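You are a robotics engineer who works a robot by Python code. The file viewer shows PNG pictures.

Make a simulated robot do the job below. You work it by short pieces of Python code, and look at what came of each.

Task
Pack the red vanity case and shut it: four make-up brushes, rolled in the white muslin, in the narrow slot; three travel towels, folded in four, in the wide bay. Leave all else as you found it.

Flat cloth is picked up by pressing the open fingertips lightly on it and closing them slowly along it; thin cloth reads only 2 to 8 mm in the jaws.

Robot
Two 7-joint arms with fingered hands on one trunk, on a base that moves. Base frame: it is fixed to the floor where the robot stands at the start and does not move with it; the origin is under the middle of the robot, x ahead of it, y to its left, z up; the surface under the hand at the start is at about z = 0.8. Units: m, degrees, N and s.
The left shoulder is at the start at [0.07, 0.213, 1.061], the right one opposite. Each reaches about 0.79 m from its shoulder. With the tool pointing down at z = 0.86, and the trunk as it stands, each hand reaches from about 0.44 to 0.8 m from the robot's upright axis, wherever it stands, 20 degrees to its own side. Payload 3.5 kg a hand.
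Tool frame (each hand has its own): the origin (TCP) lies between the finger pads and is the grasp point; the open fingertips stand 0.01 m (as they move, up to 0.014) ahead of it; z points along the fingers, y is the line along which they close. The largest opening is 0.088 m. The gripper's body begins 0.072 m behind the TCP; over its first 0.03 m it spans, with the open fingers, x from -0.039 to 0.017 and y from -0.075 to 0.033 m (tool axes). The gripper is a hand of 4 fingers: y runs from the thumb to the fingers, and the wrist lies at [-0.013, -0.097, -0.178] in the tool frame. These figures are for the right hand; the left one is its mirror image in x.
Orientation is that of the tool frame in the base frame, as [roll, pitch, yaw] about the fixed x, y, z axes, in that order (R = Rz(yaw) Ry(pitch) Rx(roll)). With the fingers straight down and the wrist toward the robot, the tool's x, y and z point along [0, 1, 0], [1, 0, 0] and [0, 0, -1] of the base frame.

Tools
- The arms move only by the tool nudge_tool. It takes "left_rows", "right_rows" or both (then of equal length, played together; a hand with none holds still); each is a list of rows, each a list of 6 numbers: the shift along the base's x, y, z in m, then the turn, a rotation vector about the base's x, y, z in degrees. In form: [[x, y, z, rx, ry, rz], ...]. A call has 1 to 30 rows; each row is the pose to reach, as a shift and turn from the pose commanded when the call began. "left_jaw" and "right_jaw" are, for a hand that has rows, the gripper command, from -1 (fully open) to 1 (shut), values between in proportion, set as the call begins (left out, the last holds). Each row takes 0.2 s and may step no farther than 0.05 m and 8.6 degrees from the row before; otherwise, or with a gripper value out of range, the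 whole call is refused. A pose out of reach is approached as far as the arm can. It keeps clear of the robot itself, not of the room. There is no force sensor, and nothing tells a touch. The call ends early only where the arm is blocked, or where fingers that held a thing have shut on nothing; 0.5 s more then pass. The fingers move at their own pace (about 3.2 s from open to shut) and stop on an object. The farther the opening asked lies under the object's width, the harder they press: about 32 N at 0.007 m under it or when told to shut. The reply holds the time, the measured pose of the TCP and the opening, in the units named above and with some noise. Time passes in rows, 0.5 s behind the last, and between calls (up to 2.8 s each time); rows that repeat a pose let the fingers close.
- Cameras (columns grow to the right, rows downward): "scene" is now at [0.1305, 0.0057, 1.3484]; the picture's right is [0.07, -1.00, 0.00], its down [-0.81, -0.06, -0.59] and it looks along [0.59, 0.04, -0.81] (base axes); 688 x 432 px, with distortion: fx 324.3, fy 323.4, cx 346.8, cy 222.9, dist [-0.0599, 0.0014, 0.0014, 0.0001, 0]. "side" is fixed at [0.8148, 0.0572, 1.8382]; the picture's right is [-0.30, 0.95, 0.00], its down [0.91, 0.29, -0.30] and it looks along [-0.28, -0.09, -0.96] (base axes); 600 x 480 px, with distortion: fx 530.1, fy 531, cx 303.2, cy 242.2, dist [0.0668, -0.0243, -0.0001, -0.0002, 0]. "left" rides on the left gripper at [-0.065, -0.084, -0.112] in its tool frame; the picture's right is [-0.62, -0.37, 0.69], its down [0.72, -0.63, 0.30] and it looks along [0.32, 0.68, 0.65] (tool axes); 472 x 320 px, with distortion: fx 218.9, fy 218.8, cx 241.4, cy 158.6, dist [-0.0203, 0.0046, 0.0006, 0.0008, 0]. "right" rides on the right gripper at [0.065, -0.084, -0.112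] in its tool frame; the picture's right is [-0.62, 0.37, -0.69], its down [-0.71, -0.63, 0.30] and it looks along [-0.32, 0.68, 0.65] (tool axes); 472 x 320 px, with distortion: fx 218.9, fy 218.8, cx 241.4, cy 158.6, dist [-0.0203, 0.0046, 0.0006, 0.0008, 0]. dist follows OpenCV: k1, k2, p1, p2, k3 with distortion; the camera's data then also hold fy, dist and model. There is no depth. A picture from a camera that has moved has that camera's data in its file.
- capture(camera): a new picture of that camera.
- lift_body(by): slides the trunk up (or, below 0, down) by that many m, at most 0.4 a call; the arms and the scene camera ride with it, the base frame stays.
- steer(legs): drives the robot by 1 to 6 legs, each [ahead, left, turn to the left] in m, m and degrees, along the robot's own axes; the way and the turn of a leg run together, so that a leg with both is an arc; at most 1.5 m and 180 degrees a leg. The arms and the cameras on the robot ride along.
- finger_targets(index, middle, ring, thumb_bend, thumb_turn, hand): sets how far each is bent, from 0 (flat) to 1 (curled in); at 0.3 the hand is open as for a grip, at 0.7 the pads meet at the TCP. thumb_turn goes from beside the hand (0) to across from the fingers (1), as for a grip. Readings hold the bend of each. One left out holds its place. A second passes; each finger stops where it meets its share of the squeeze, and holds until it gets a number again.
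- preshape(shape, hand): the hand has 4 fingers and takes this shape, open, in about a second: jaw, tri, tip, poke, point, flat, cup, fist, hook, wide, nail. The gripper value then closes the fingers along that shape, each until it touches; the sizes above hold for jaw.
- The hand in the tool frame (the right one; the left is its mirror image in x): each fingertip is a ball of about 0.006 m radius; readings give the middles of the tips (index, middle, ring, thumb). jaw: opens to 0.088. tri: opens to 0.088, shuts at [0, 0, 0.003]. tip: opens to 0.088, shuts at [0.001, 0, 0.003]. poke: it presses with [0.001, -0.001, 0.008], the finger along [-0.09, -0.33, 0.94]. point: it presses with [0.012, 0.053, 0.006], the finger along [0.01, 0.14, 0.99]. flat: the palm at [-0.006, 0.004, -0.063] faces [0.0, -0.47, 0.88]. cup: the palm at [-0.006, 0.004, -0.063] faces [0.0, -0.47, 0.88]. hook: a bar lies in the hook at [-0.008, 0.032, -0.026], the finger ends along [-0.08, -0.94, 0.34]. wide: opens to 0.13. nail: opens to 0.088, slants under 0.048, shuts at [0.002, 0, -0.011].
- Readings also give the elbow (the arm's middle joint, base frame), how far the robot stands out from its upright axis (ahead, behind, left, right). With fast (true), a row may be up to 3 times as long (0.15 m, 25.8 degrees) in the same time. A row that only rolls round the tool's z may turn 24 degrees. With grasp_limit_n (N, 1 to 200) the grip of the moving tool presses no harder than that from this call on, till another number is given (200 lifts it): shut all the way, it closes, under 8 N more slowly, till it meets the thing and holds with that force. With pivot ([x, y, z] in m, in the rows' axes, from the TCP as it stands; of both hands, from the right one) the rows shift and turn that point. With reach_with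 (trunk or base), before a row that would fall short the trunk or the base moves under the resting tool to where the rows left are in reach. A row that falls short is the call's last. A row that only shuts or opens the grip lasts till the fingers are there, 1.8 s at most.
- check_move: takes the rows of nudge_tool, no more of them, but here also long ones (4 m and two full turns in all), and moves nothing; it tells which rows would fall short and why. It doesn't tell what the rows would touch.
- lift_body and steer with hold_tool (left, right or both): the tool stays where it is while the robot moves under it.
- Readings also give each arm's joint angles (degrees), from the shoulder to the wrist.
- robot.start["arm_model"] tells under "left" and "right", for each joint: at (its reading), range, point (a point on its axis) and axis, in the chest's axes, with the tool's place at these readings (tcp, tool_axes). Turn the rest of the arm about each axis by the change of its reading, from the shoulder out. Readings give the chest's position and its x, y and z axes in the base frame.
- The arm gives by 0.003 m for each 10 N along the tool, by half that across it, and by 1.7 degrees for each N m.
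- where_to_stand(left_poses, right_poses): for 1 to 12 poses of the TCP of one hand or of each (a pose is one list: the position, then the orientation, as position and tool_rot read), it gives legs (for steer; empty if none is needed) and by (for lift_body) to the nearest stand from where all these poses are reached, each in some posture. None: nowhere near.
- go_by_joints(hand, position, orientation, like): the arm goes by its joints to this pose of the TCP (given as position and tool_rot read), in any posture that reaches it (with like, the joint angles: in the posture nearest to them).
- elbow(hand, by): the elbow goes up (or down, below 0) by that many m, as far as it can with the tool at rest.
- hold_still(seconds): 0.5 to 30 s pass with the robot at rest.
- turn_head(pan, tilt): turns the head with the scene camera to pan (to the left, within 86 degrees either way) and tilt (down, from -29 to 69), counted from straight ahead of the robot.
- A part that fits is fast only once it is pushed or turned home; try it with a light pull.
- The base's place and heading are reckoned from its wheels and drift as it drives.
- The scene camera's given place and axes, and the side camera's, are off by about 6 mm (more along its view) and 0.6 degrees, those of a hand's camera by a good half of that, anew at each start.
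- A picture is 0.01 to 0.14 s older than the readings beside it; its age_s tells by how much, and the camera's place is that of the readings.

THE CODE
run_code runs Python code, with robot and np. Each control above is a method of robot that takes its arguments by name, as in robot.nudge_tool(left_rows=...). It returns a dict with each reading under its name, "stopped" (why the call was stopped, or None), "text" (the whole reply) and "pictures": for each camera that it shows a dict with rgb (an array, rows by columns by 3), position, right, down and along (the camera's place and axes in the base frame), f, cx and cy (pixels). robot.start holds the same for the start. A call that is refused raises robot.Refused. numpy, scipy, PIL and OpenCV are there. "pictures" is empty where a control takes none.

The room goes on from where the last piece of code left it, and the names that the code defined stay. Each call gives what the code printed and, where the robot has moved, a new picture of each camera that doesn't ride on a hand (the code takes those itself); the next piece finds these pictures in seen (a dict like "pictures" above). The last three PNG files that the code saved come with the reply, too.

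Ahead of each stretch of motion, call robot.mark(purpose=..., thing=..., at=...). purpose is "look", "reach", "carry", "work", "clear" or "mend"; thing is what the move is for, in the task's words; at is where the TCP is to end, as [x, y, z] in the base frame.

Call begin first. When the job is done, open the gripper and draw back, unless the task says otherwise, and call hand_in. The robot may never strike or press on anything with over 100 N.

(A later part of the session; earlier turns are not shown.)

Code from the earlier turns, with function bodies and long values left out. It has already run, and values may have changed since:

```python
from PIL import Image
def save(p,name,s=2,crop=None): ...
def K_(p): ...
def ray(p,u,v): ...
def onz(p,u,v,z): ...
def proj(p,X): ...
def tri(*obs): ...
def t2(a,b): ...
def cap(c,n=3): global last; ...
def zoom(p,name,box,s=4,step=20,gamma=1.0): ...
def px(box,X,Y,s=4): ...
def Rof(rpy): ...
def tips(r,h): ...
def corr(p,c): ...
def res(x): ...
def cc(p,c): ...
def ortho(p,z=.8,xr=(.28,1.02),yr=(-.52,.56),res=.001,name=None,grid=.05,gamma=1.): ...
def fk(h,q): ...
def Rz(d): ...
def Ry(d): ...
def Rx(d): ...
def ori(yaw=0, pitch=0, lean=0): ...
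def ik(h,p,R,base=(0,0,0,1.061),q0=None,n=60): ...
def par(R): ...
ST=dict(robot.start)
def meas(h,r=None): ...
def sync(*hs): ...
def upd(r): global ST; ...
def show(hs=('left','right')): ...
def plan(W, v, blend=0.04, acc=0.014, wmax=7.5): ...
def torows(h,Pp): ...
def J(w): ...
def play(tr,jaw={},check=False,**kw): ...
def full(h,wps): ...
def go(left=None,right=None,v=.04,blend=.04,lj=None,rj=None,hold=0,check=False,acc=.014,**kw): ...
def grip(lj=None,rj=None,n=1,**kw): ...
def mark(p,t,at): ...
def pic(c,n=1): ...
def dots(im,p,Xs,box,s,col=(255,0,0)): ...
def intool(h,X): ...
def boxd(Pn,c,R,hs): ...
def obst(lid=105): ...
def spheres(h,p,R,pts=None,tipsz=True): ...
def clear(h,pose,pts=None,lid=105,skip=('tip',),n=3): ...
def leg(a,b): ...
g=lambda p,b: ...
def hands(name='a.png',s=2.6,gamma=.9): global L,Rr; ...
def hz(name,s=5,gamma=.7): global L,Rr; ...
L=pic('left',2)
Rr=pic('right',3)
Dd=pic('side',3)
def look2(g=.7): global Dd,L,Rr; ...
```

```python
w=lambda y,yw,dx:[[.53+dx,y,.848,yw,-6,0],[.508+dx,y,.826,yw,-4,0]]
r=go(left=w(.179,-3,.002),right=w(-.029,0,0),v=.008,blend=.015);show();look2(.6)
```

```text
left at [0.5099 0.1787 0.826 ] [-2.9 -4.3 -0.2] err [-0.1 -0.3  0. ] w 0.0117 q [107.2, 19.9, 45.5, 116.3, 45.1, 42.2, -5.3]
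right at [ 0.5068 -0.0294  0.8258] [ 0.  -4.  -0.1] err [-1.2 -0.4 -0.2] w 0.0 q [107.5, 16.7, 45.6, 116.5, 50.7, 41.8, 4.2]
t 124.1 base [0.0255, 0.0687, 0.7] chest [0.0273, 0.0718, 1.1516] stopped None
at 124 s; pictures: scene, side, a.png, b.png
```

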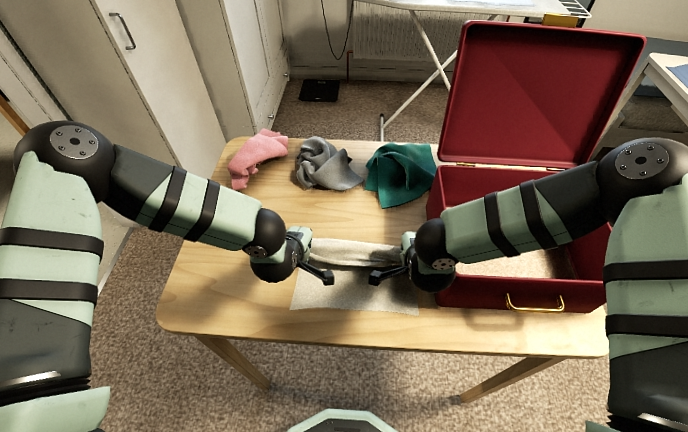

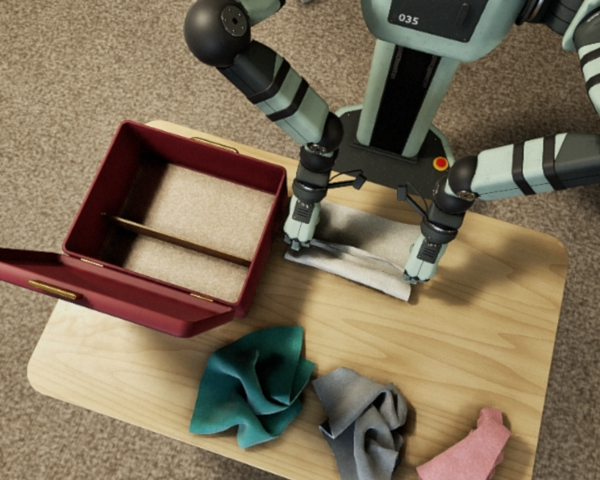

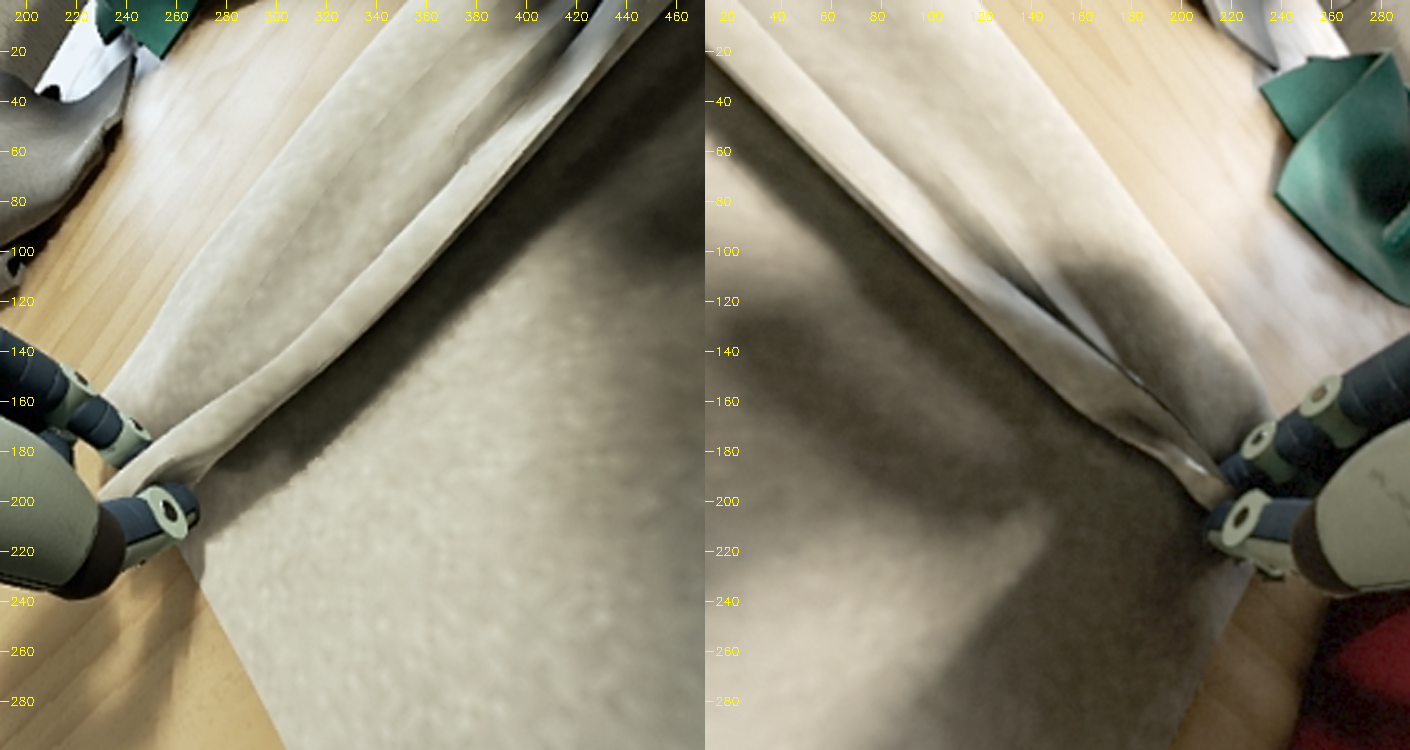

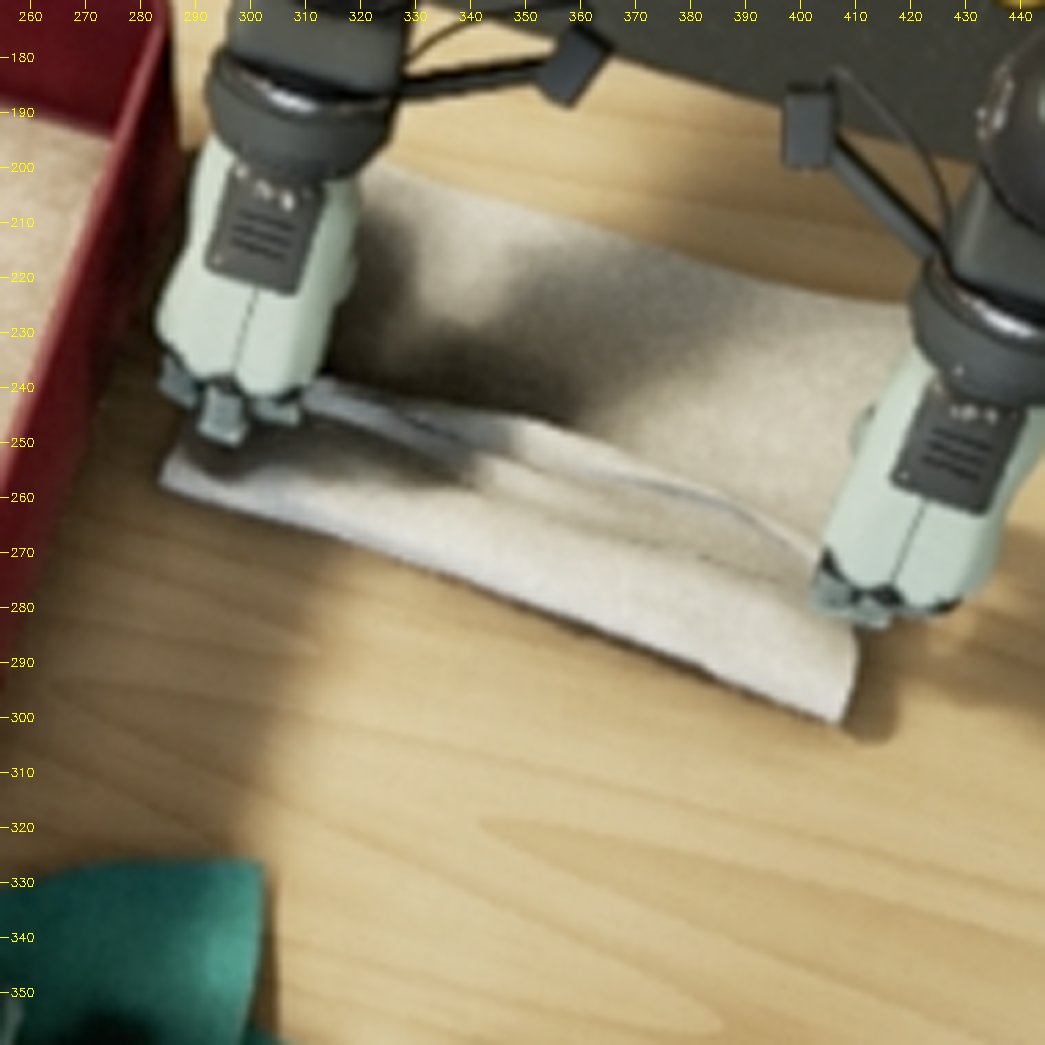

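```python
r=go(left=[[.506,.179,.816,-3,-4,0],[.514,.179,.8145]],right=[[.504,-.029,.815,0,-4,0],[.512,-.029,.8135]],v=.006,blend=.004)
mark('clear','white muslin',[.51,.073,.88])
r=grip(lj=J(.026),rj=J(.022),n=1)
r=go(left=[[.512,.183,.85],[.50,.25,.90,-3,0,0]],right=[[.51,-.031,.85],[.50,-.03,.90,0,0,0]],v=[.012,.03],blend=.02);show();look2(.7)
S=pic('scene',3);ortho(Dd,.815,(.36,.64),(-.1,.26),.0004,'c.png',grid=.02);
```

```text
left at [0.4992 0.2499 0.9003] [-3. -0.  0.] err [-0.8 -0.1  0.3] w 0.0265 q [123.3, 37.0, 43.9, 125.3, 46.6, 27.9, -15.0]
right at [ 0.499  -0.0296  0.9003] [0.1 0.2 0.1] err [-1.   0.4  0.3] w 0.0224 q [119.7, 20.7, 51.5, 122.0, 56.9, 26.4, 6.1]
t 129.2 base [0.0255, 0.0687, 0.7] chest [0.0273, 0.0718, 1.1508] stopped None
at 129 s; pictures: scene, side, a.png, b.png, c.png
```

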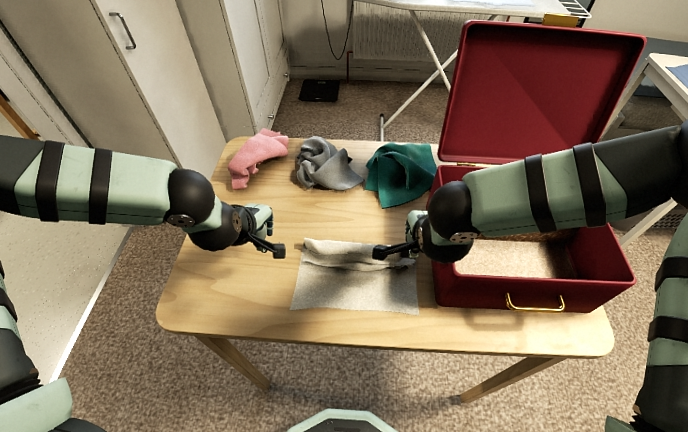

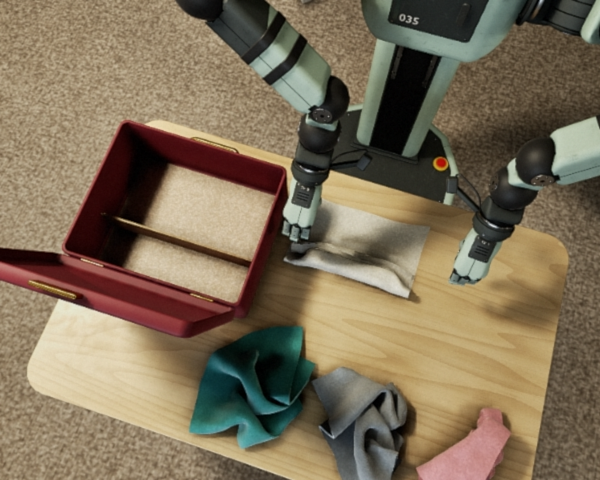

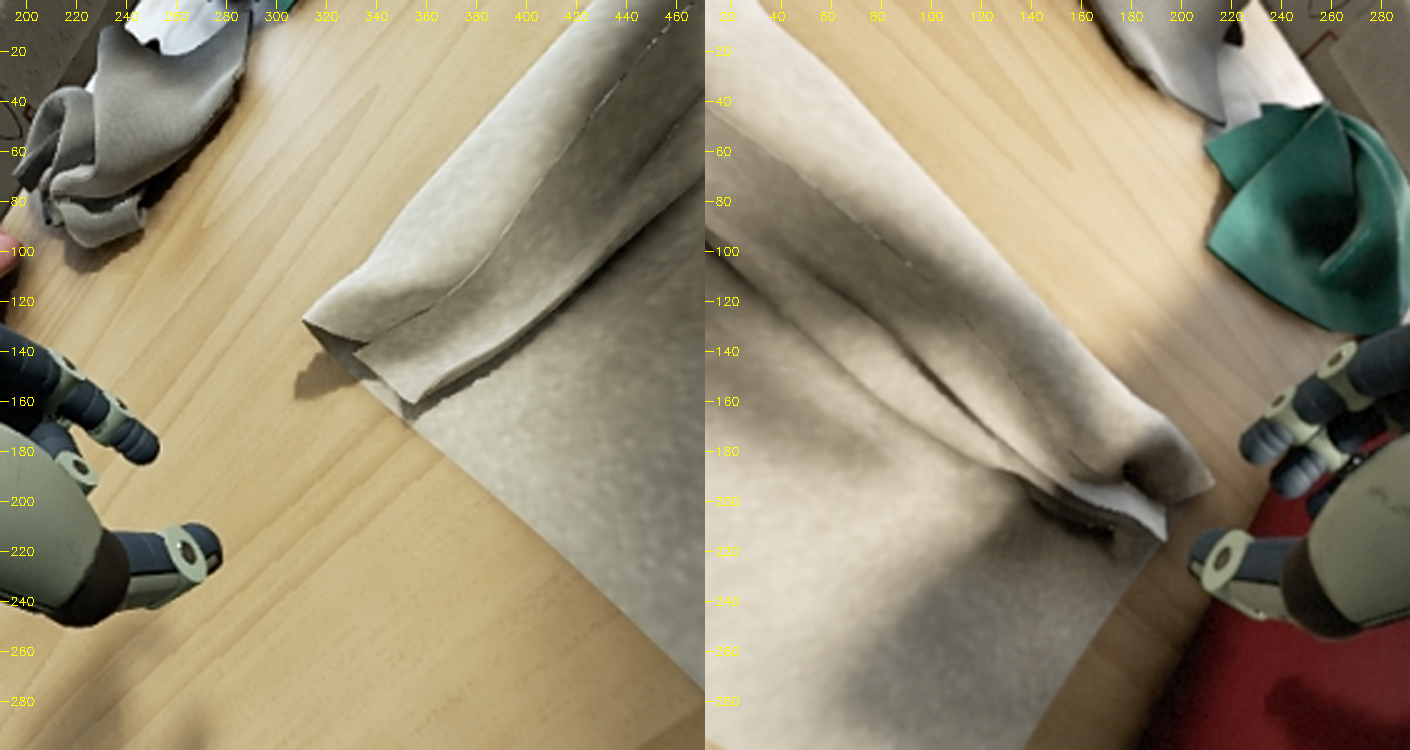

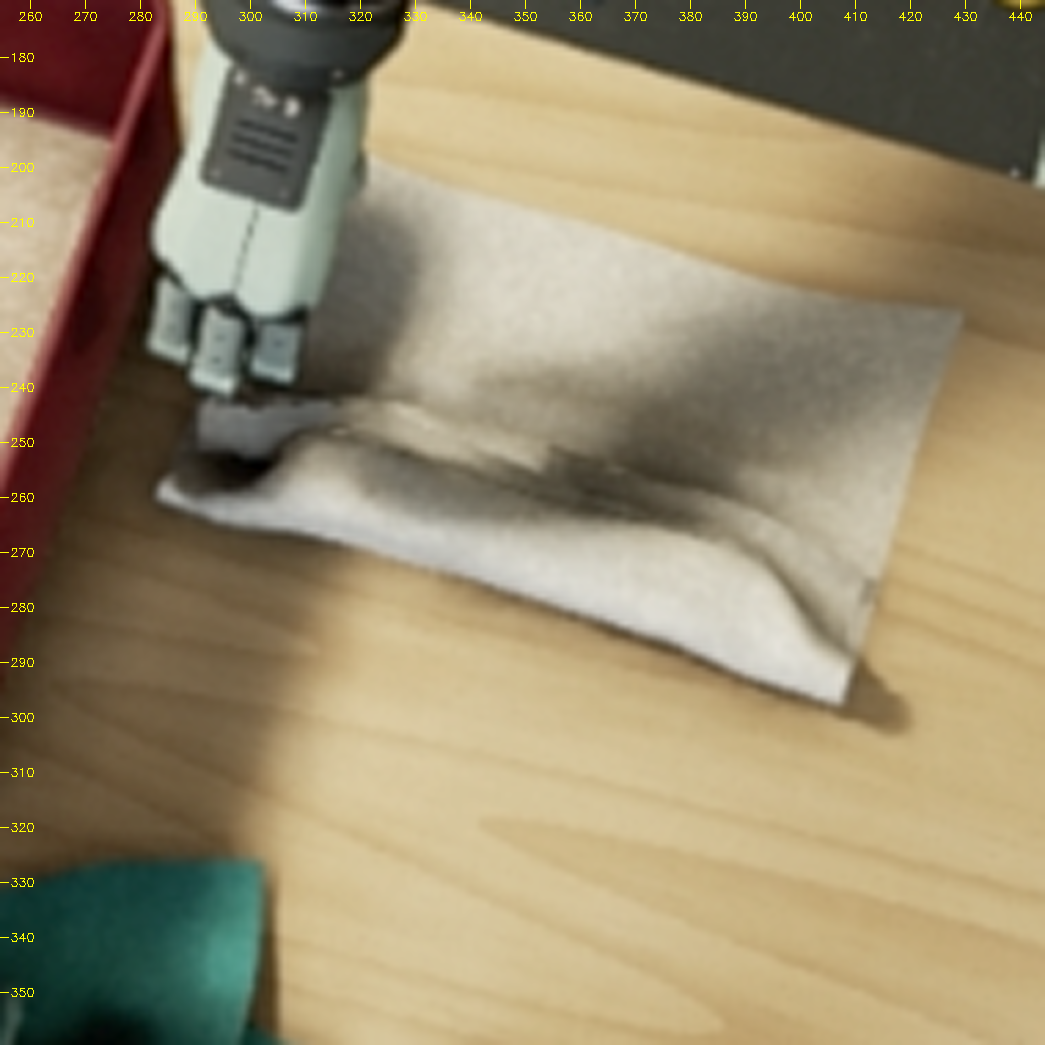

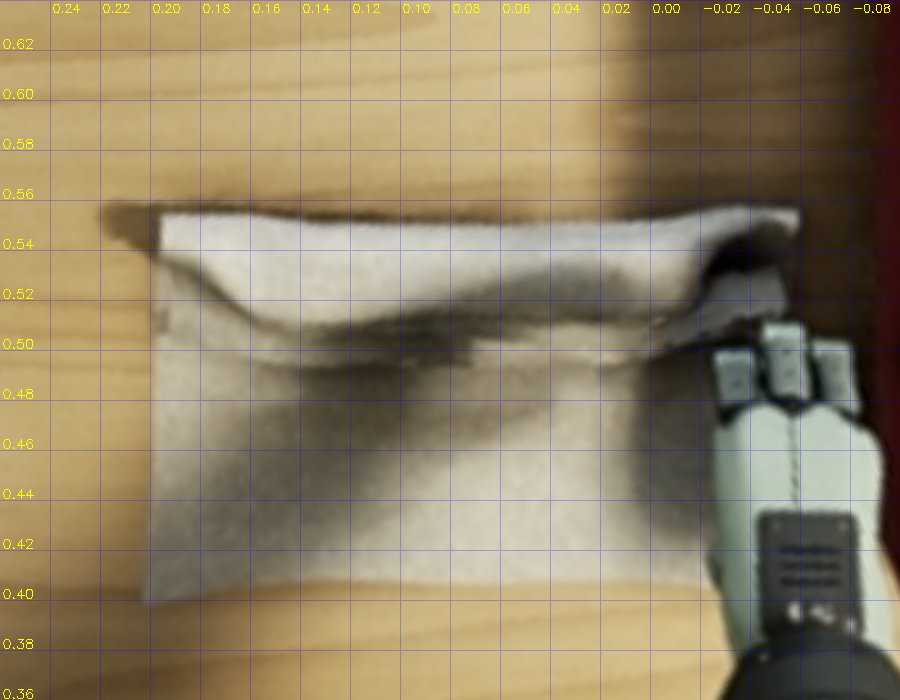

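```python
print(tri((L,311,128),(Dd,408,297.5)),tri((L,356,161),(Dd,413,276)),tri((Rr,213,192),(Dd,283,260)))
ims=[ortho(S,.815,(.44,.62),(-.1,.26),.0004,grid=.02),ortho(Rr,.815,(.44,.62),(-.1,.26),.0004,grid=.02),ortho(L,.815,(.44,.62),(-.1,.26),.0004,grid=.02)]
Image.fromarray(np.concatenate(ims,0)).save('a.png')
def BB(): return (*ST['robot x, y, heading'],ST['chest position'][2])
for h in('right','left'):
  for x,pt in[(.53,25),(.50,-45),(.47,-45),(.44,-45),(.44,-35),(.47,-55)]:
    q=ST[h+'_joint angles']
    for f in np.linspace(.2,1,5):
        pose=np.array([.5+(x-.5)*f,.08,.83,0,pt*f,0]);q,e,pts=ik(h,pose[:3],ori(*pose[3:]),BB(),q)
    print(h,x,pt,q.round(),round(e,4),clear(h,pose,pts,skip=('tip','fing','thumb'),n=2))
```

```text
(array([0.5562, 0.1932, 0.8263]), [0.0019, 0.0019]) (array([0.5065, 0.1927, 0.809 ]), [0.0036, 0.0036]) (array([ 0.5556, -0.0592,  0.8149]), [0.0002, 0.0002])
right 0.53 25 [103.  -3.  54.  74.  55. -10. -10.] 0.0001 [(0.059, 'table', 'palm'), (0.118, 'lwall', 'flange')]
right 0.5 -45 [ 95. -21.  35. 100.  82.  65.  55.] 0.054 [(0.024, 'table', 'cam'), (0.122, 'front', 'flange')]
right 0.47 -45 [ 98. -21.  36. 106.  82.  63.  57.] 0.0697 [(0.024, 'table', 'cam'), (0.132, 'front', 'palm')]
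right 0.44 -45 [100. -21.  37. 112.  82.  62.  59.] 0.0849 [(0.026, 'table', 'thumb2'), (0.134, 'front', 'palm')]
right 0.44 -35 [103. -21.  41. 115.  82.  55.  60.] 0.058 [(0.037, 'table', 'thumb2'), (0.132, 'front', 'palm')]
right 0.47 -55 [ 93. -21.  32. 100.  82.  72.  55.] 0.0949 [(-0.0, 'table', 'cam'), (0.127, 'front', 'fore')]
left 0.53 25 [103.  -1.  53.  76.  54. -10. -11.] 0.0001 [(0.059, 'table', 'palm'), (0.086, 'lwall', 'cam')]
left 0.5 -45 [ 96. -21.  32. 102.  82.  66.  58.] 0.0521 [(0.024, 'table', 'cam'), (0.098, 'front', 'cam')]
left 0.47 -45 [ 99. -21.  33. 109.  82.  65.  60.] 0.0678 [(0.024, 'table', 'cam'), (0.115, 'front', 'cam')]
left 0.44 -45 [101. -21.  35. 114.  82.  63.  61.] 0.083 [(0.026, 'table', 'thumb2'), (0.135, 'front', 'cam')]
left 0.44 -35 [103. -21.  39. 117.  82.  56.  62.] 0.0556 [(0.037, 'table', 'thumb2'), (0.131, 'front', 'cam')]
left 0.47 -55 [ 95. -21.  30. 103.  82.  72.  58.] 0.0936 [(-0.0, 'table', 'cam'), (0.115, 'front', 'cam')]
at 129 s; pictures: a.png
```

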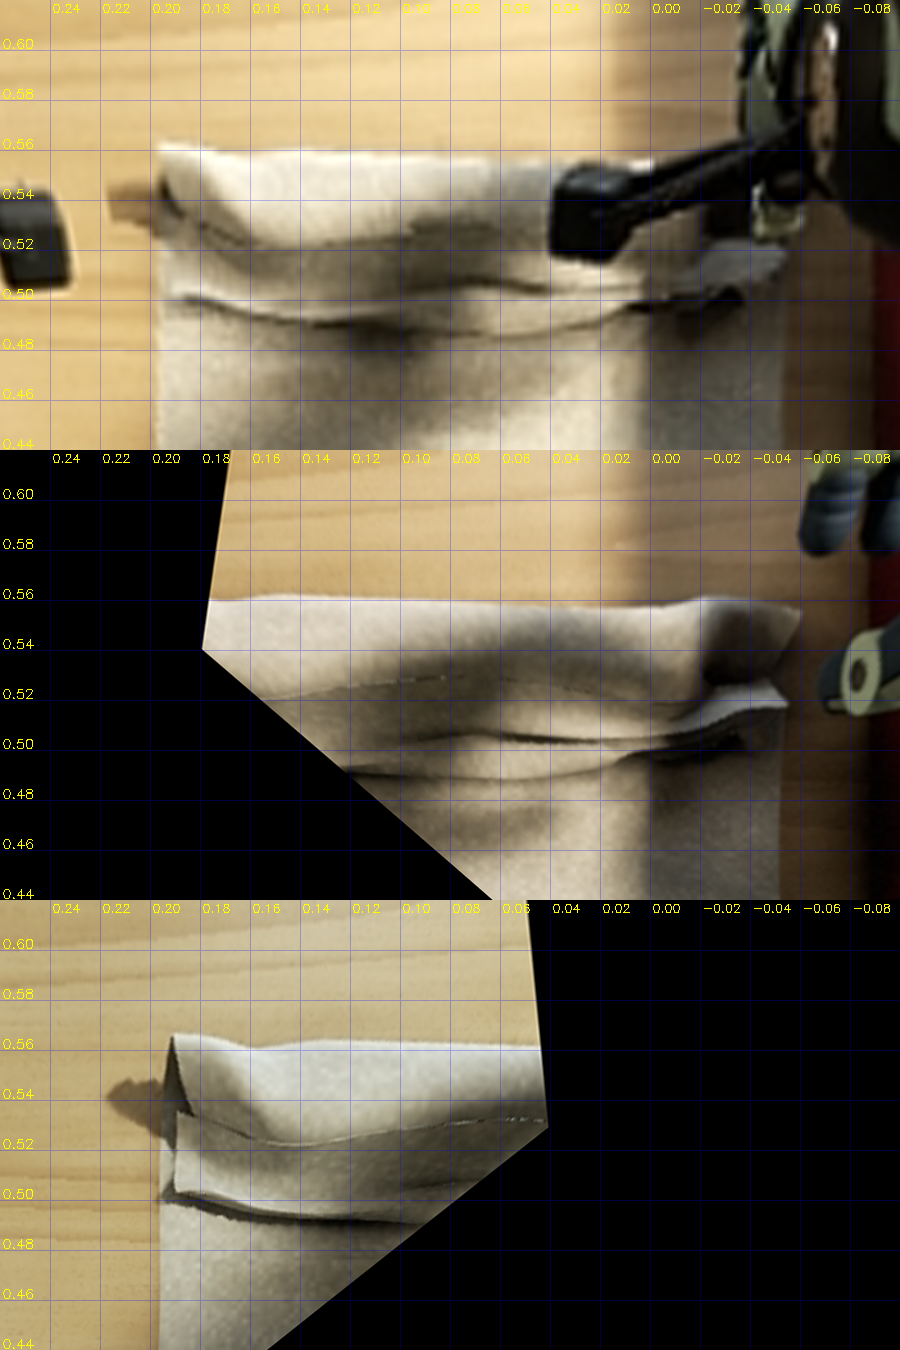

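```python
def track(h,poses,base,q):
    worst=0;cur=None
    for a,b in zip(poses[:-1],poses[1:]):
        for f in np.linspace(0,1,4):
            p=np.array(a,float)*(1-f)+np.array(b,float)*f;q,e,pts=ik(h,p[:3],ori(*p[3:]),base,q,n=40);worst=max(worst,e)
    return worst,q
for h,ln in(('right',0),('right',15),('left',0)):
  for bx,by in[(.025,.069),(-.05,.069),(-.10,.069),(-.05,.15 if h=='right' else 0),(.025,.15 if h=='right' else 0),(-.05,.2 if h=='right' else -.05)]:
    out=[]
    for zc in(1.05,1.15):
      for pm in(-25,-35,-45):
        ps=[[.53,.075,.82,0,0,ln],[.53,.075,.82,0,30,ln],[.495,.075,.83,0,pm,ln],[.47,.075,.82,0,30,ln],[.435,.075,.83,0,pm,ln]]
        out.append(round(track(h,ps,(bx,by,0,zc),ST[h+'_joint angles'])[0],3))
    print(h,ln,bx,by,out)
```

```text
right 0 0.025 0.069 [0.018, 0.047, 0.076, 0.032, 0.059, 0.086]
right 0 -0.05 0.069 [0.0, 0.016, 0.044, 0.0, 0.022, 0.047]
right 0 -0.1 0.069 [0.008, 0.008, 0.02, 0.019, 0.019, 0.019]
right 0 -0.05 0.15 [0.0, 0.01, 0.04, 0.0, 0.0, 0.0]
right 0 0.025 0.15 [0.012, 0.042, 0.072, 0.027, 0.056, 0.086]
right 0 -0.05 0.2 [0.0, 0.008, 0.0, 0.0, 0.0, 0.0]
right 15 0.025 0.069 [0.01, 0.038, 0.049, 0.0, 0.0, 0.0]
right 15 -0.05 0.069 [0.0, 0.0, 0.0, 0.0, 0.0, 0.0]
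right 15 -0.1 0.069 [0.166, 0.193, 0.219, 0.165, 0.19, 0.213]
right 15 -0.05 0.15 [0.0, 0.0, 0.0, 0.0, 0.0, 0.0]
right 15 0.025 0.15 [0.019, 0.015, 0.005, 0.0, 0.0, 0.005]
right 15 -0.05 0.2 [0.0, 0.0, 0.0, 0.0, 0.0, 0.0]
left 0 0.025 0.069 [0.017, 0.046, 0.075, 0.031, 0.059, 0.086]
left 0 -0.05 0.069 [0.0, 0.015, 0.043, 0.0, 0.0, 0.048]
left 0 -0.1 0.069 [0.172, 0.204, 0.235, 0.168, 0.196, 0.225]
left 0 -0.05 0 [0.0, 0.01, 0.04, 0.0, 0.0, 0.0]
left 0 0.025 0 [0.012, 0.042, 0.072, 0.027, 0.056, 0.086]
left 0 -0.05 -0.05 [0.0, 0.008, 0.0, 0.0, 0.0, 0.0]
at 129 s; pictures: none, as the robot has not moved
```

```python
for ln in(0,10,15,22):
    q=ST['right_joint angles']
    ps=[[.53,.075,.82,0,0,ln],[.53,.075,.82,0,25,ln],[.515,.075,.83,0,-10,ln],[.505,.075,.83,0,-30,ln],[.495,.075,.83,0,-45,ln],[.47,.075,.82,0,25,ln],[.45,.075,.83,0,-20,ln],[.435,.075,.83,0,-45,ln]]
    for a,b in zip(ps[:-1],ps[1:]):
        e,q=track('right',[a,b],BB(),q);q,e2,pts=ik('right',b[:3],ori(*b[3:]),BB(),q)
        if ln in(15,):print(ln,b,q.round(),round(e,3),pts[3].round(2),clear('right',np.array(b),pts,skip=('tip','fing','thumb'),n=2))
    print(ln);r=go(right=ps[1:5],check=True)
```

```text
0
16 rows; right hand would fall short: row 13, 14, 15, 16 (row 13: joint 2, 5 at its end (1 is at the shoulder); short by 0.004 m and 6.0 degrees; another posture of the arm reaches the last pose; with reach_with the robot looks for a place from which the rows are in reach)
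right fingertips at the last pose, as now bent (base frame): [[0.508, 0.08, 0.84], [0.508, 0.066, 0.84], [0.507, 0.052, 0.842], [0.484, 0.075, 0.816]]
10
16 rows; every row is in reach
right fingertips at the last pose, as now bent (base frame): [[0.508, 0.08, 0.841], [0.509, 0.067, 0.839], [0.51, 0.053, 0.839], [0.484, 0.076, 0.816]]
15 [0.53, 0.075, 0.82, 0, 25, 15] [100.  10.  56.  83.  44.  -4.  -5.] 0.0 [ 0.39 -0.17  1.19] [(0.045, 'table', 'palm'), (0.079, 'lwall', 'flange')]
15 [0.515, 0.075, 0.83, 0, -10, 15] [101.  10.  51. 111.  40.  50.   5.] 0.0 [ 0.39 -0.17  1.19] [(0.059, 'table', 'thumb2'), (0.073, 'front', 'wrist')]
15 [0.505, 0.075, 0.83, 0, -30, 15] [ 92.   6.  48. 113.  46.  82.   9.] 0.0 [ 0.39 -0.15  1.14] [(0.041, 'table', 'thumb2'), (0.075, 'front', 'fore')]
15 [0.495, 0.075, 0.83, 0, -45, 15] [ 84.   3.  44. 110.  45. 103.   9.] 0.0 [ 0.39 -0.13  1.1 ] [(0.024, 'table', 'thumb2'), (0.055, 'front', 'fore')]
15 [0.47, 0.075, 0.82, 0, 25, 15] [90. 18. 74. 98. 60. 12. -4.] 0.0 [ 0.39 -0.21  1.14] [(0.045, 'table', 'palm'), (0.079, 'lwall', 'flange')]
15 [0.45, 0.075, 0.83, 0, -20, 15] [ 64.  19.  86. 120.  82.  86.   6.] 0.0 [ 0.36 -0.21  1.02] [(0.045, 'front', 'upper'), (0.05, 'table', 'thumb2')]
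15 [0.435, 0.075, 0.83, 0, -45, 15] [ 84.  -1.  37. 119.  21. 113.  -9.] 0.0 [ 0.39 -0.12  1.1 ] [(0.024, 'table', 'thumb2'), (0.068, 'front', 'fore')]
15
17 rows; every row is in reach
right fingertips at the last pose, as now bent (base frame): [[0.507, 0.081, 0.841], [0.51, 0.067, 0.839], [0.511, 0.053, 0.837], [0.484, 0.076, 0.816]]
22
17 rows; every row is in reach
right fingertips at the last pose, as now bent (base frame): [[0.507, 0.081, 0.842], [0.511, 0.068, 0.838], [0.513, 0.054, 0.836], [0.483, 0.076, 0.816]]
at 129 s; pictures: scene, side
```

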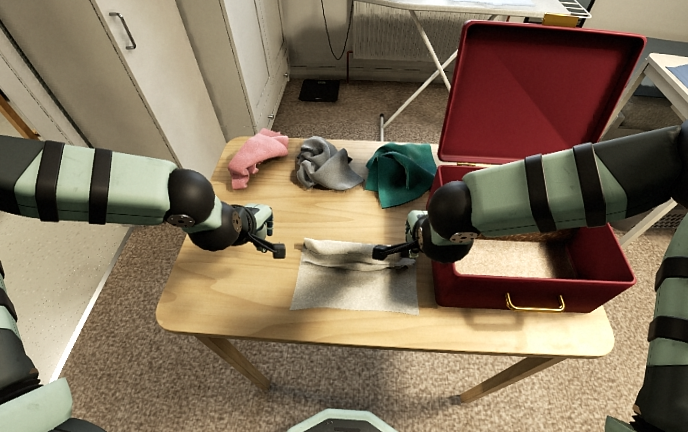

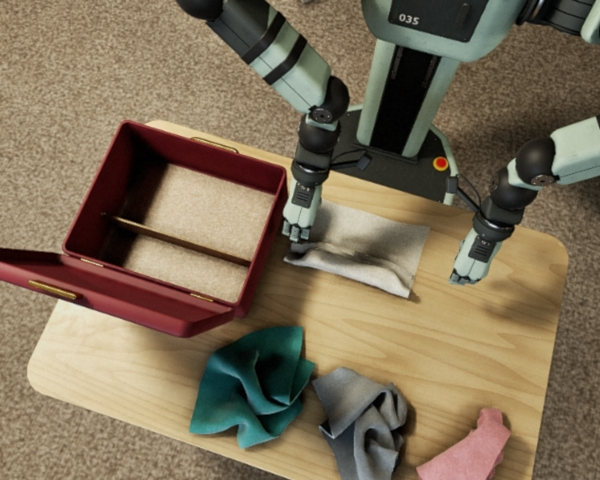

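```python
mark('reach','brushes in the white muslin',[.528,.07,.818])
r=upd(robot.preshape(shape='jaw',hand='left'))
wl=[[.51,.21,.905,-2,0,-4],[.528,.07,.865,0,2,-12],[.528,.07,.818]]
wr=[[.50,-.04,.975],[.50,-.15,1.02],[.50,-.17,1.02]]
go(left=wl+[[.52,.07,.83,0,-20,-12],[.51,.07,.835,0,-48,-12]],check=True)
r=go(left=wl,right=wr,v=[.035,.04,.012],blend=.03,lj=J(.062));show(['left'])
L1=pic('left',1)
r=grip(lj=1,n=3,grasp_limit_n=7);show(['left']);print(ST['left_fingertips'])
L=pic('left',2)
Image.fromarray(np.concatenate([zoom(L1,None,(160,20,460,320),2.3),zoom(L,None,(160,20,460,320),2.3)],1)).save('a.png')
Dd=pic('side',3);zoom(Dd,'b.png',(265,170,445,330),5.5,step=10,gamma=.8);
```

```text
15 rows; every row is in reach
left fingertips at the last pose, as now bent (base frame): [[0.544, 0.065, 0.871], [0.545, 0.078, 0.867], [0.545, 0.092, 0.866], [0.477, 0.07, 0.797]]
left at [0.5276 0.0695 0.8179] [ -0.1   2.  -12.2] err [-0.4 -0.5 -0.1] w 0.0619 q [102.5, 8.5, 51.3, 101.1, 40.3, 29.7, 1.4]
t 133.3 base [0.0255, 0.0687, 0.7] chest [0.0272, 0.0706, 1.1512] stopped None
left at [0.5275 0.069  0.8211] [ -0.1   2.1 -12.4] err [-0.5 -1.   3.1] w 0.0177 q [102.8, 8.7, 51.5, 101.2, 40.4, 29.1, 1.4]
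t 136.6 base [0.0255, 0.0687, 0.7] chest [0.026, 0.0705, 1.1514] stopped None
[[-0.0057, 0.0095, 0.0044], [0.0088, 0.0083, 0.0025], [0.0229, 0.0047, 0.0009], [-0.002, -0.028, 0.003]]
at 137 s; pictures: scene, side, a.png, b.png
```

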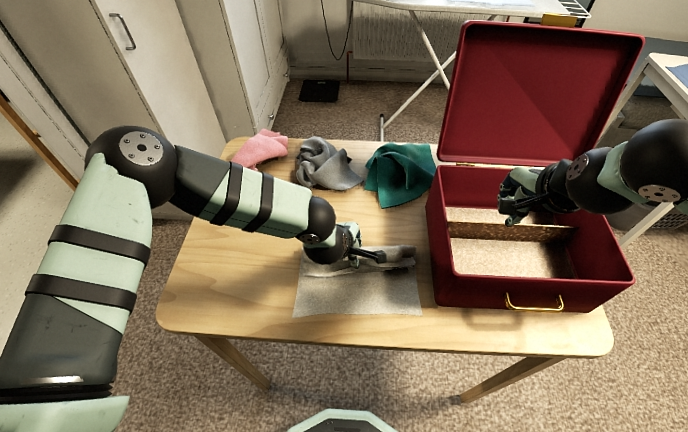

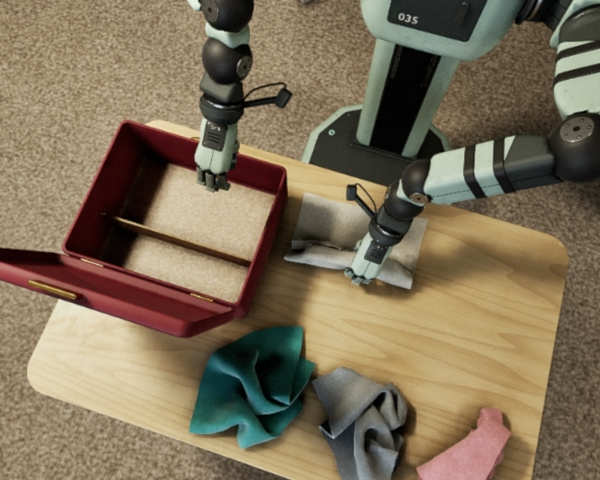

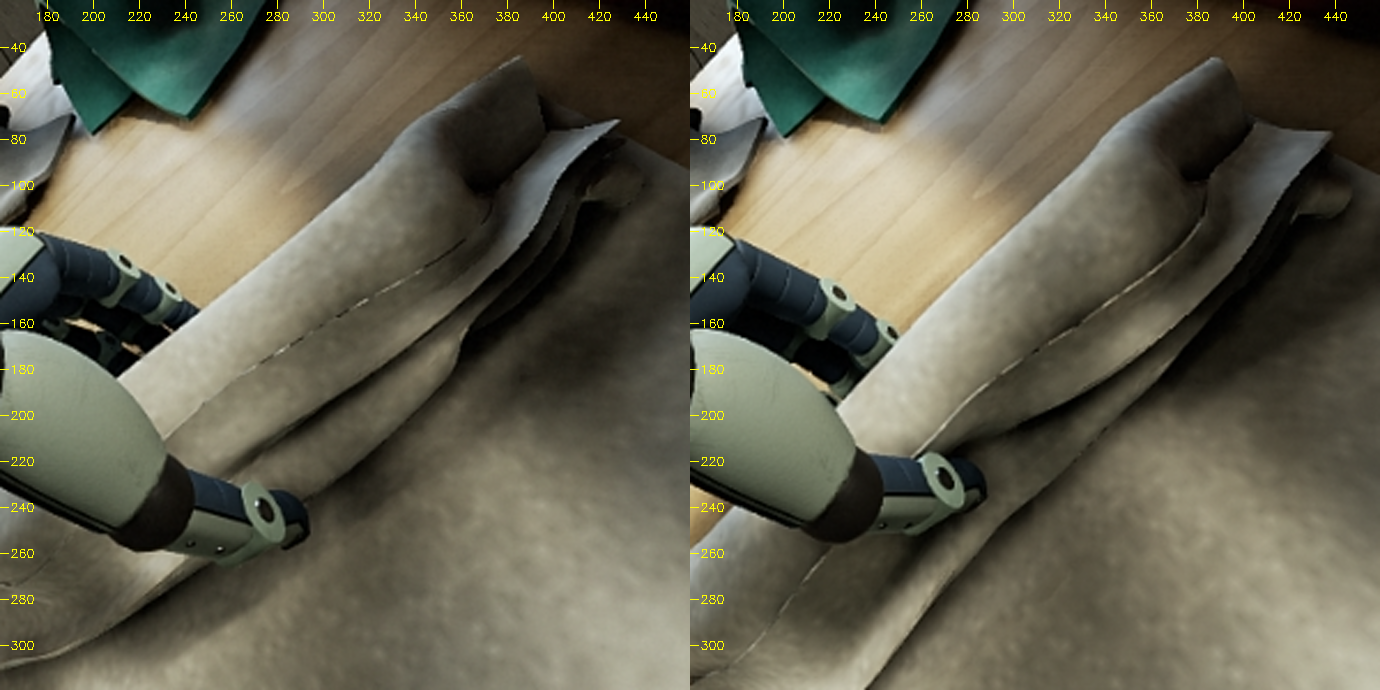

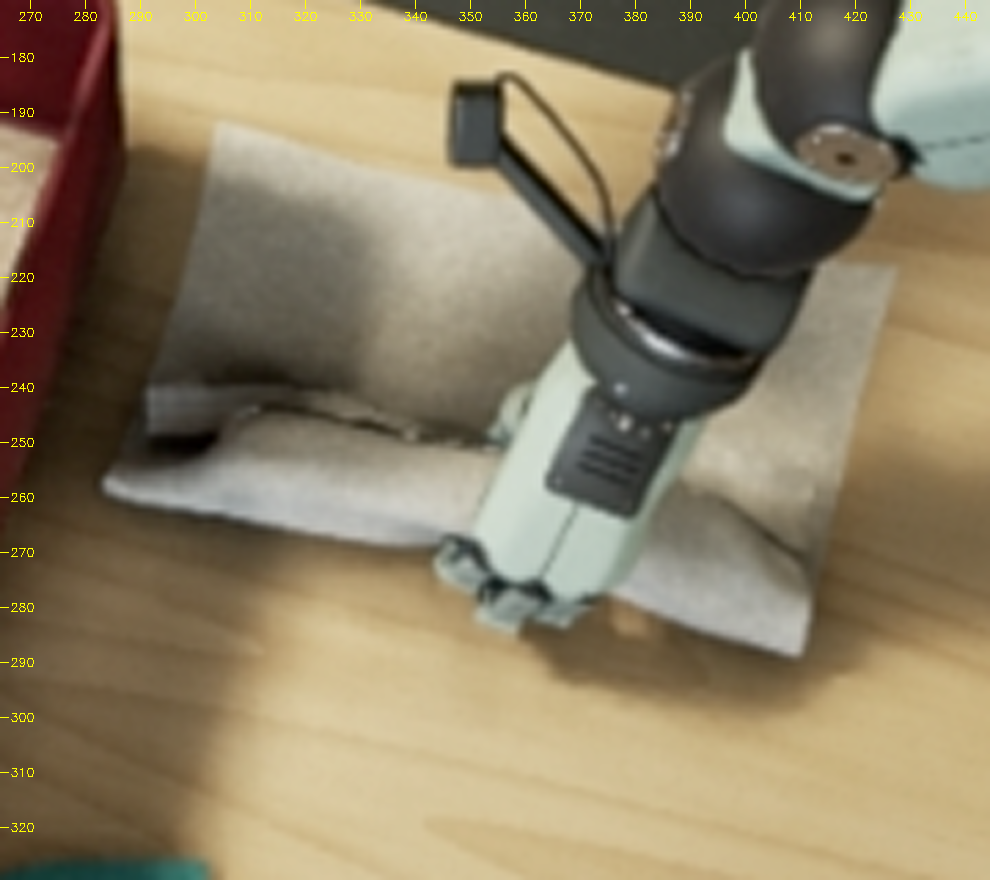

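```python
mark('work','brushes in the white muslin',[.50,.07,.838])
th=np.array(ST['left_fingertips'][3]);th0=tips(ST,'left')[3];print(th0)
def at(tipw,tipt,o): return list(np.array(tipw)-ori(*o)@tipt)+list(o)
w=[at(th0+[-.008*f,0,-.002*f],th,(0,2-50*f,-12)) for f in(.25,.5,.75,1)]
r=go(left=w,v=.03,blend=.05);show(['left']);print(ST['left_fingertips'],tips(ST,'left').round(3))
def lk(h='left',box=(265,150,445,310)):
    global L,Dd,S
    L=pic(h,2);Dd=pic('side',3);S=pic('scene',2)
    zoom(L,'a.png',(120,0,472,320) if h=='left' else (0,0,352,320),2.6,gamma=.75)
    Image.fromarray(np.concatenate([zoom(Dd,None,box,4.5,step=10,gamma=.8)[:720],zoom(S,None,(280,210,440,370),4.5,step=10,gamma=.8)[:720]],1)).save('b.png')
lk()
```

```text
[0.49942268 0.06643766 0.8196514 ]
left at [0.5078 0.0692 0.8397] [ -0.2 -47.8 -12. ] err [-0.5  0.2 -0.4] w 0.0068 q [81.3, 3.8, 50.0, 106.9, 54.7, 104.9, 9.8]
t 139.5 base [0.0255, 0.0687, 0.7] chest [0.0271, 0.0705, 1.1513] stopped None
[[-0.0048, 0.002, 0.0031], [0.0093, 0.0022, 0.0022], [0.0234, 0.0019, 0.0001], [-0.0017, -0.0139, 0.0018]] [[0.511 0.064 0.84 ]
 [0.512 0.078 0.839]
 [0.513 0.092 0.838]
 [0.499 0.067 0.828]]
at 140 s; pictures: scene, side, a.png, b.png
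```

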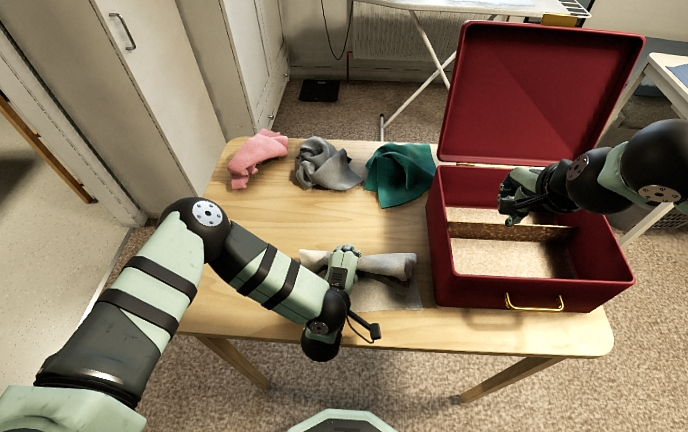

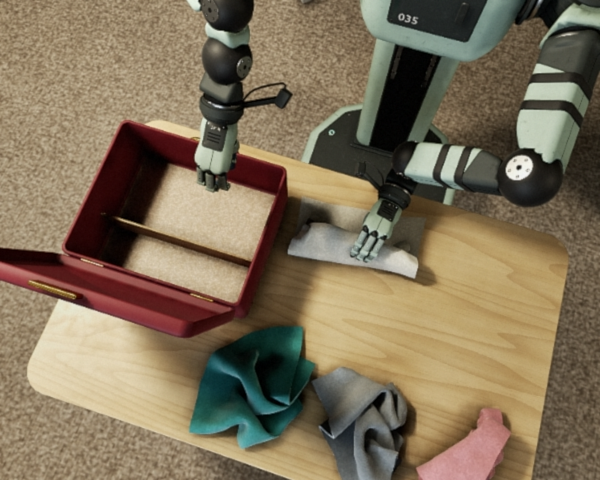

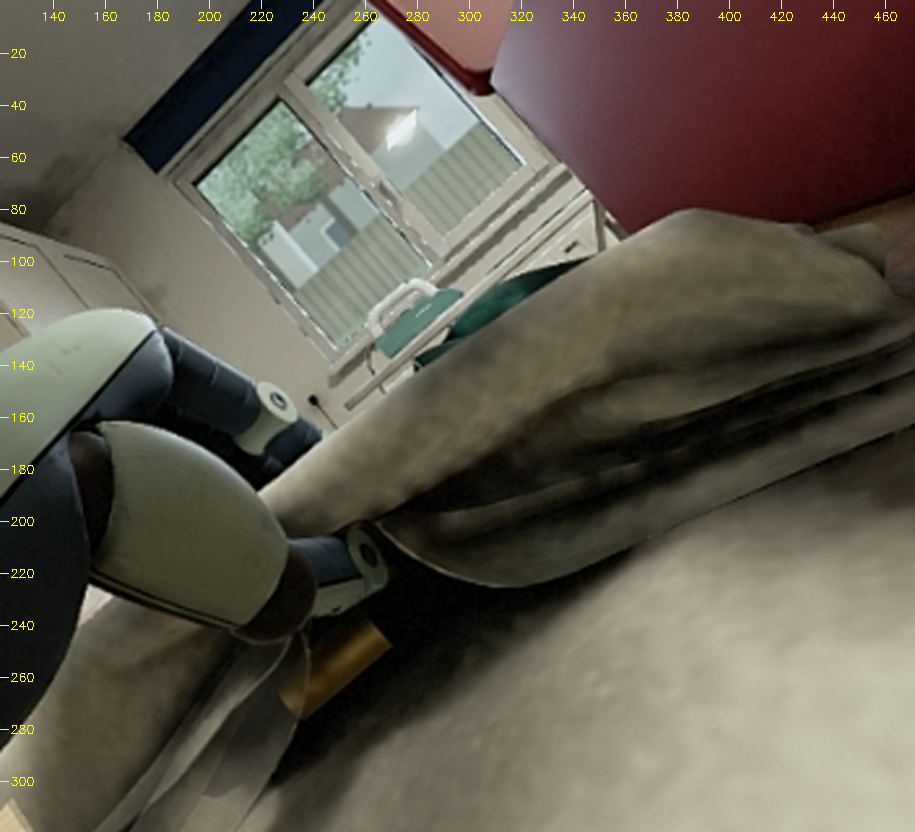

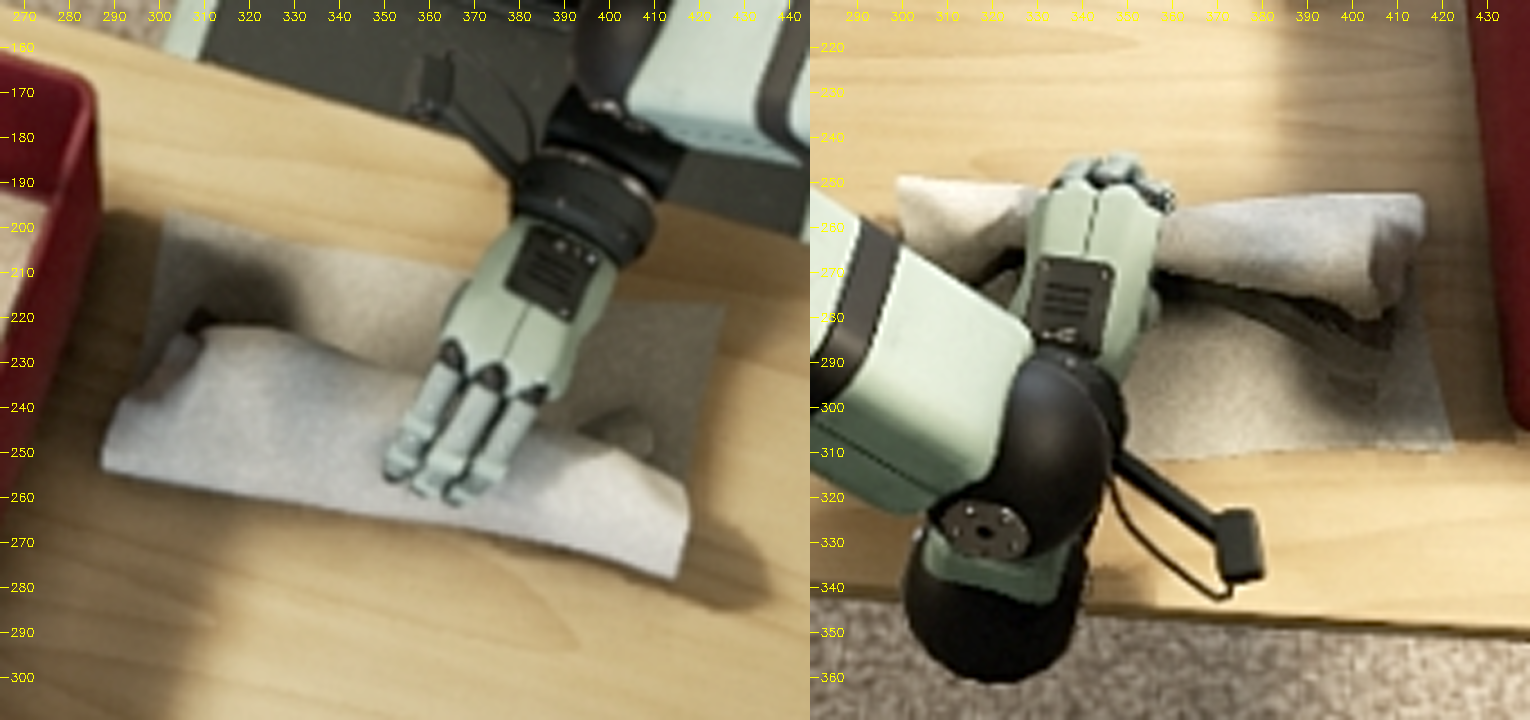

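```python
L=pic('left',6);zoom(L,'a.png',(150,130,400,320),5,gamma=.45)
for uv in[(266,243),(232,270),(270,248),(236,276)]: print(uv,onz(L,*uv,.812).round(3),onz(L,*uv,.82).round(3))
print(L['position'])
ims=[ortho(Dd,.83,(.38,.58),(-.1,.26),.0004,grid=.02),ortho(S,.83,(.38,.58),(-.1,.26),.0004,grid=.02,gamma=.7)]
Image.fromarray(np.concatenate(ims,0)).save('b.png')
```

```text
(266, 243) [0.49  0.078 0.812] [0.467 0.07  0.82 ]
(232, 270) [0.487 0.106 0.812] [0.465 0.093 0.82 ]
(270, 248) [0.48  0.074 0.812] [0.459 0.067 0.82 ]
(236, 276) [0.476 0.099 0.812] [0.456 0.088 0.82 ]
[0.35976412 0.03074415 0.85843701]
at 140 s; pictures: a.png, b.png
```

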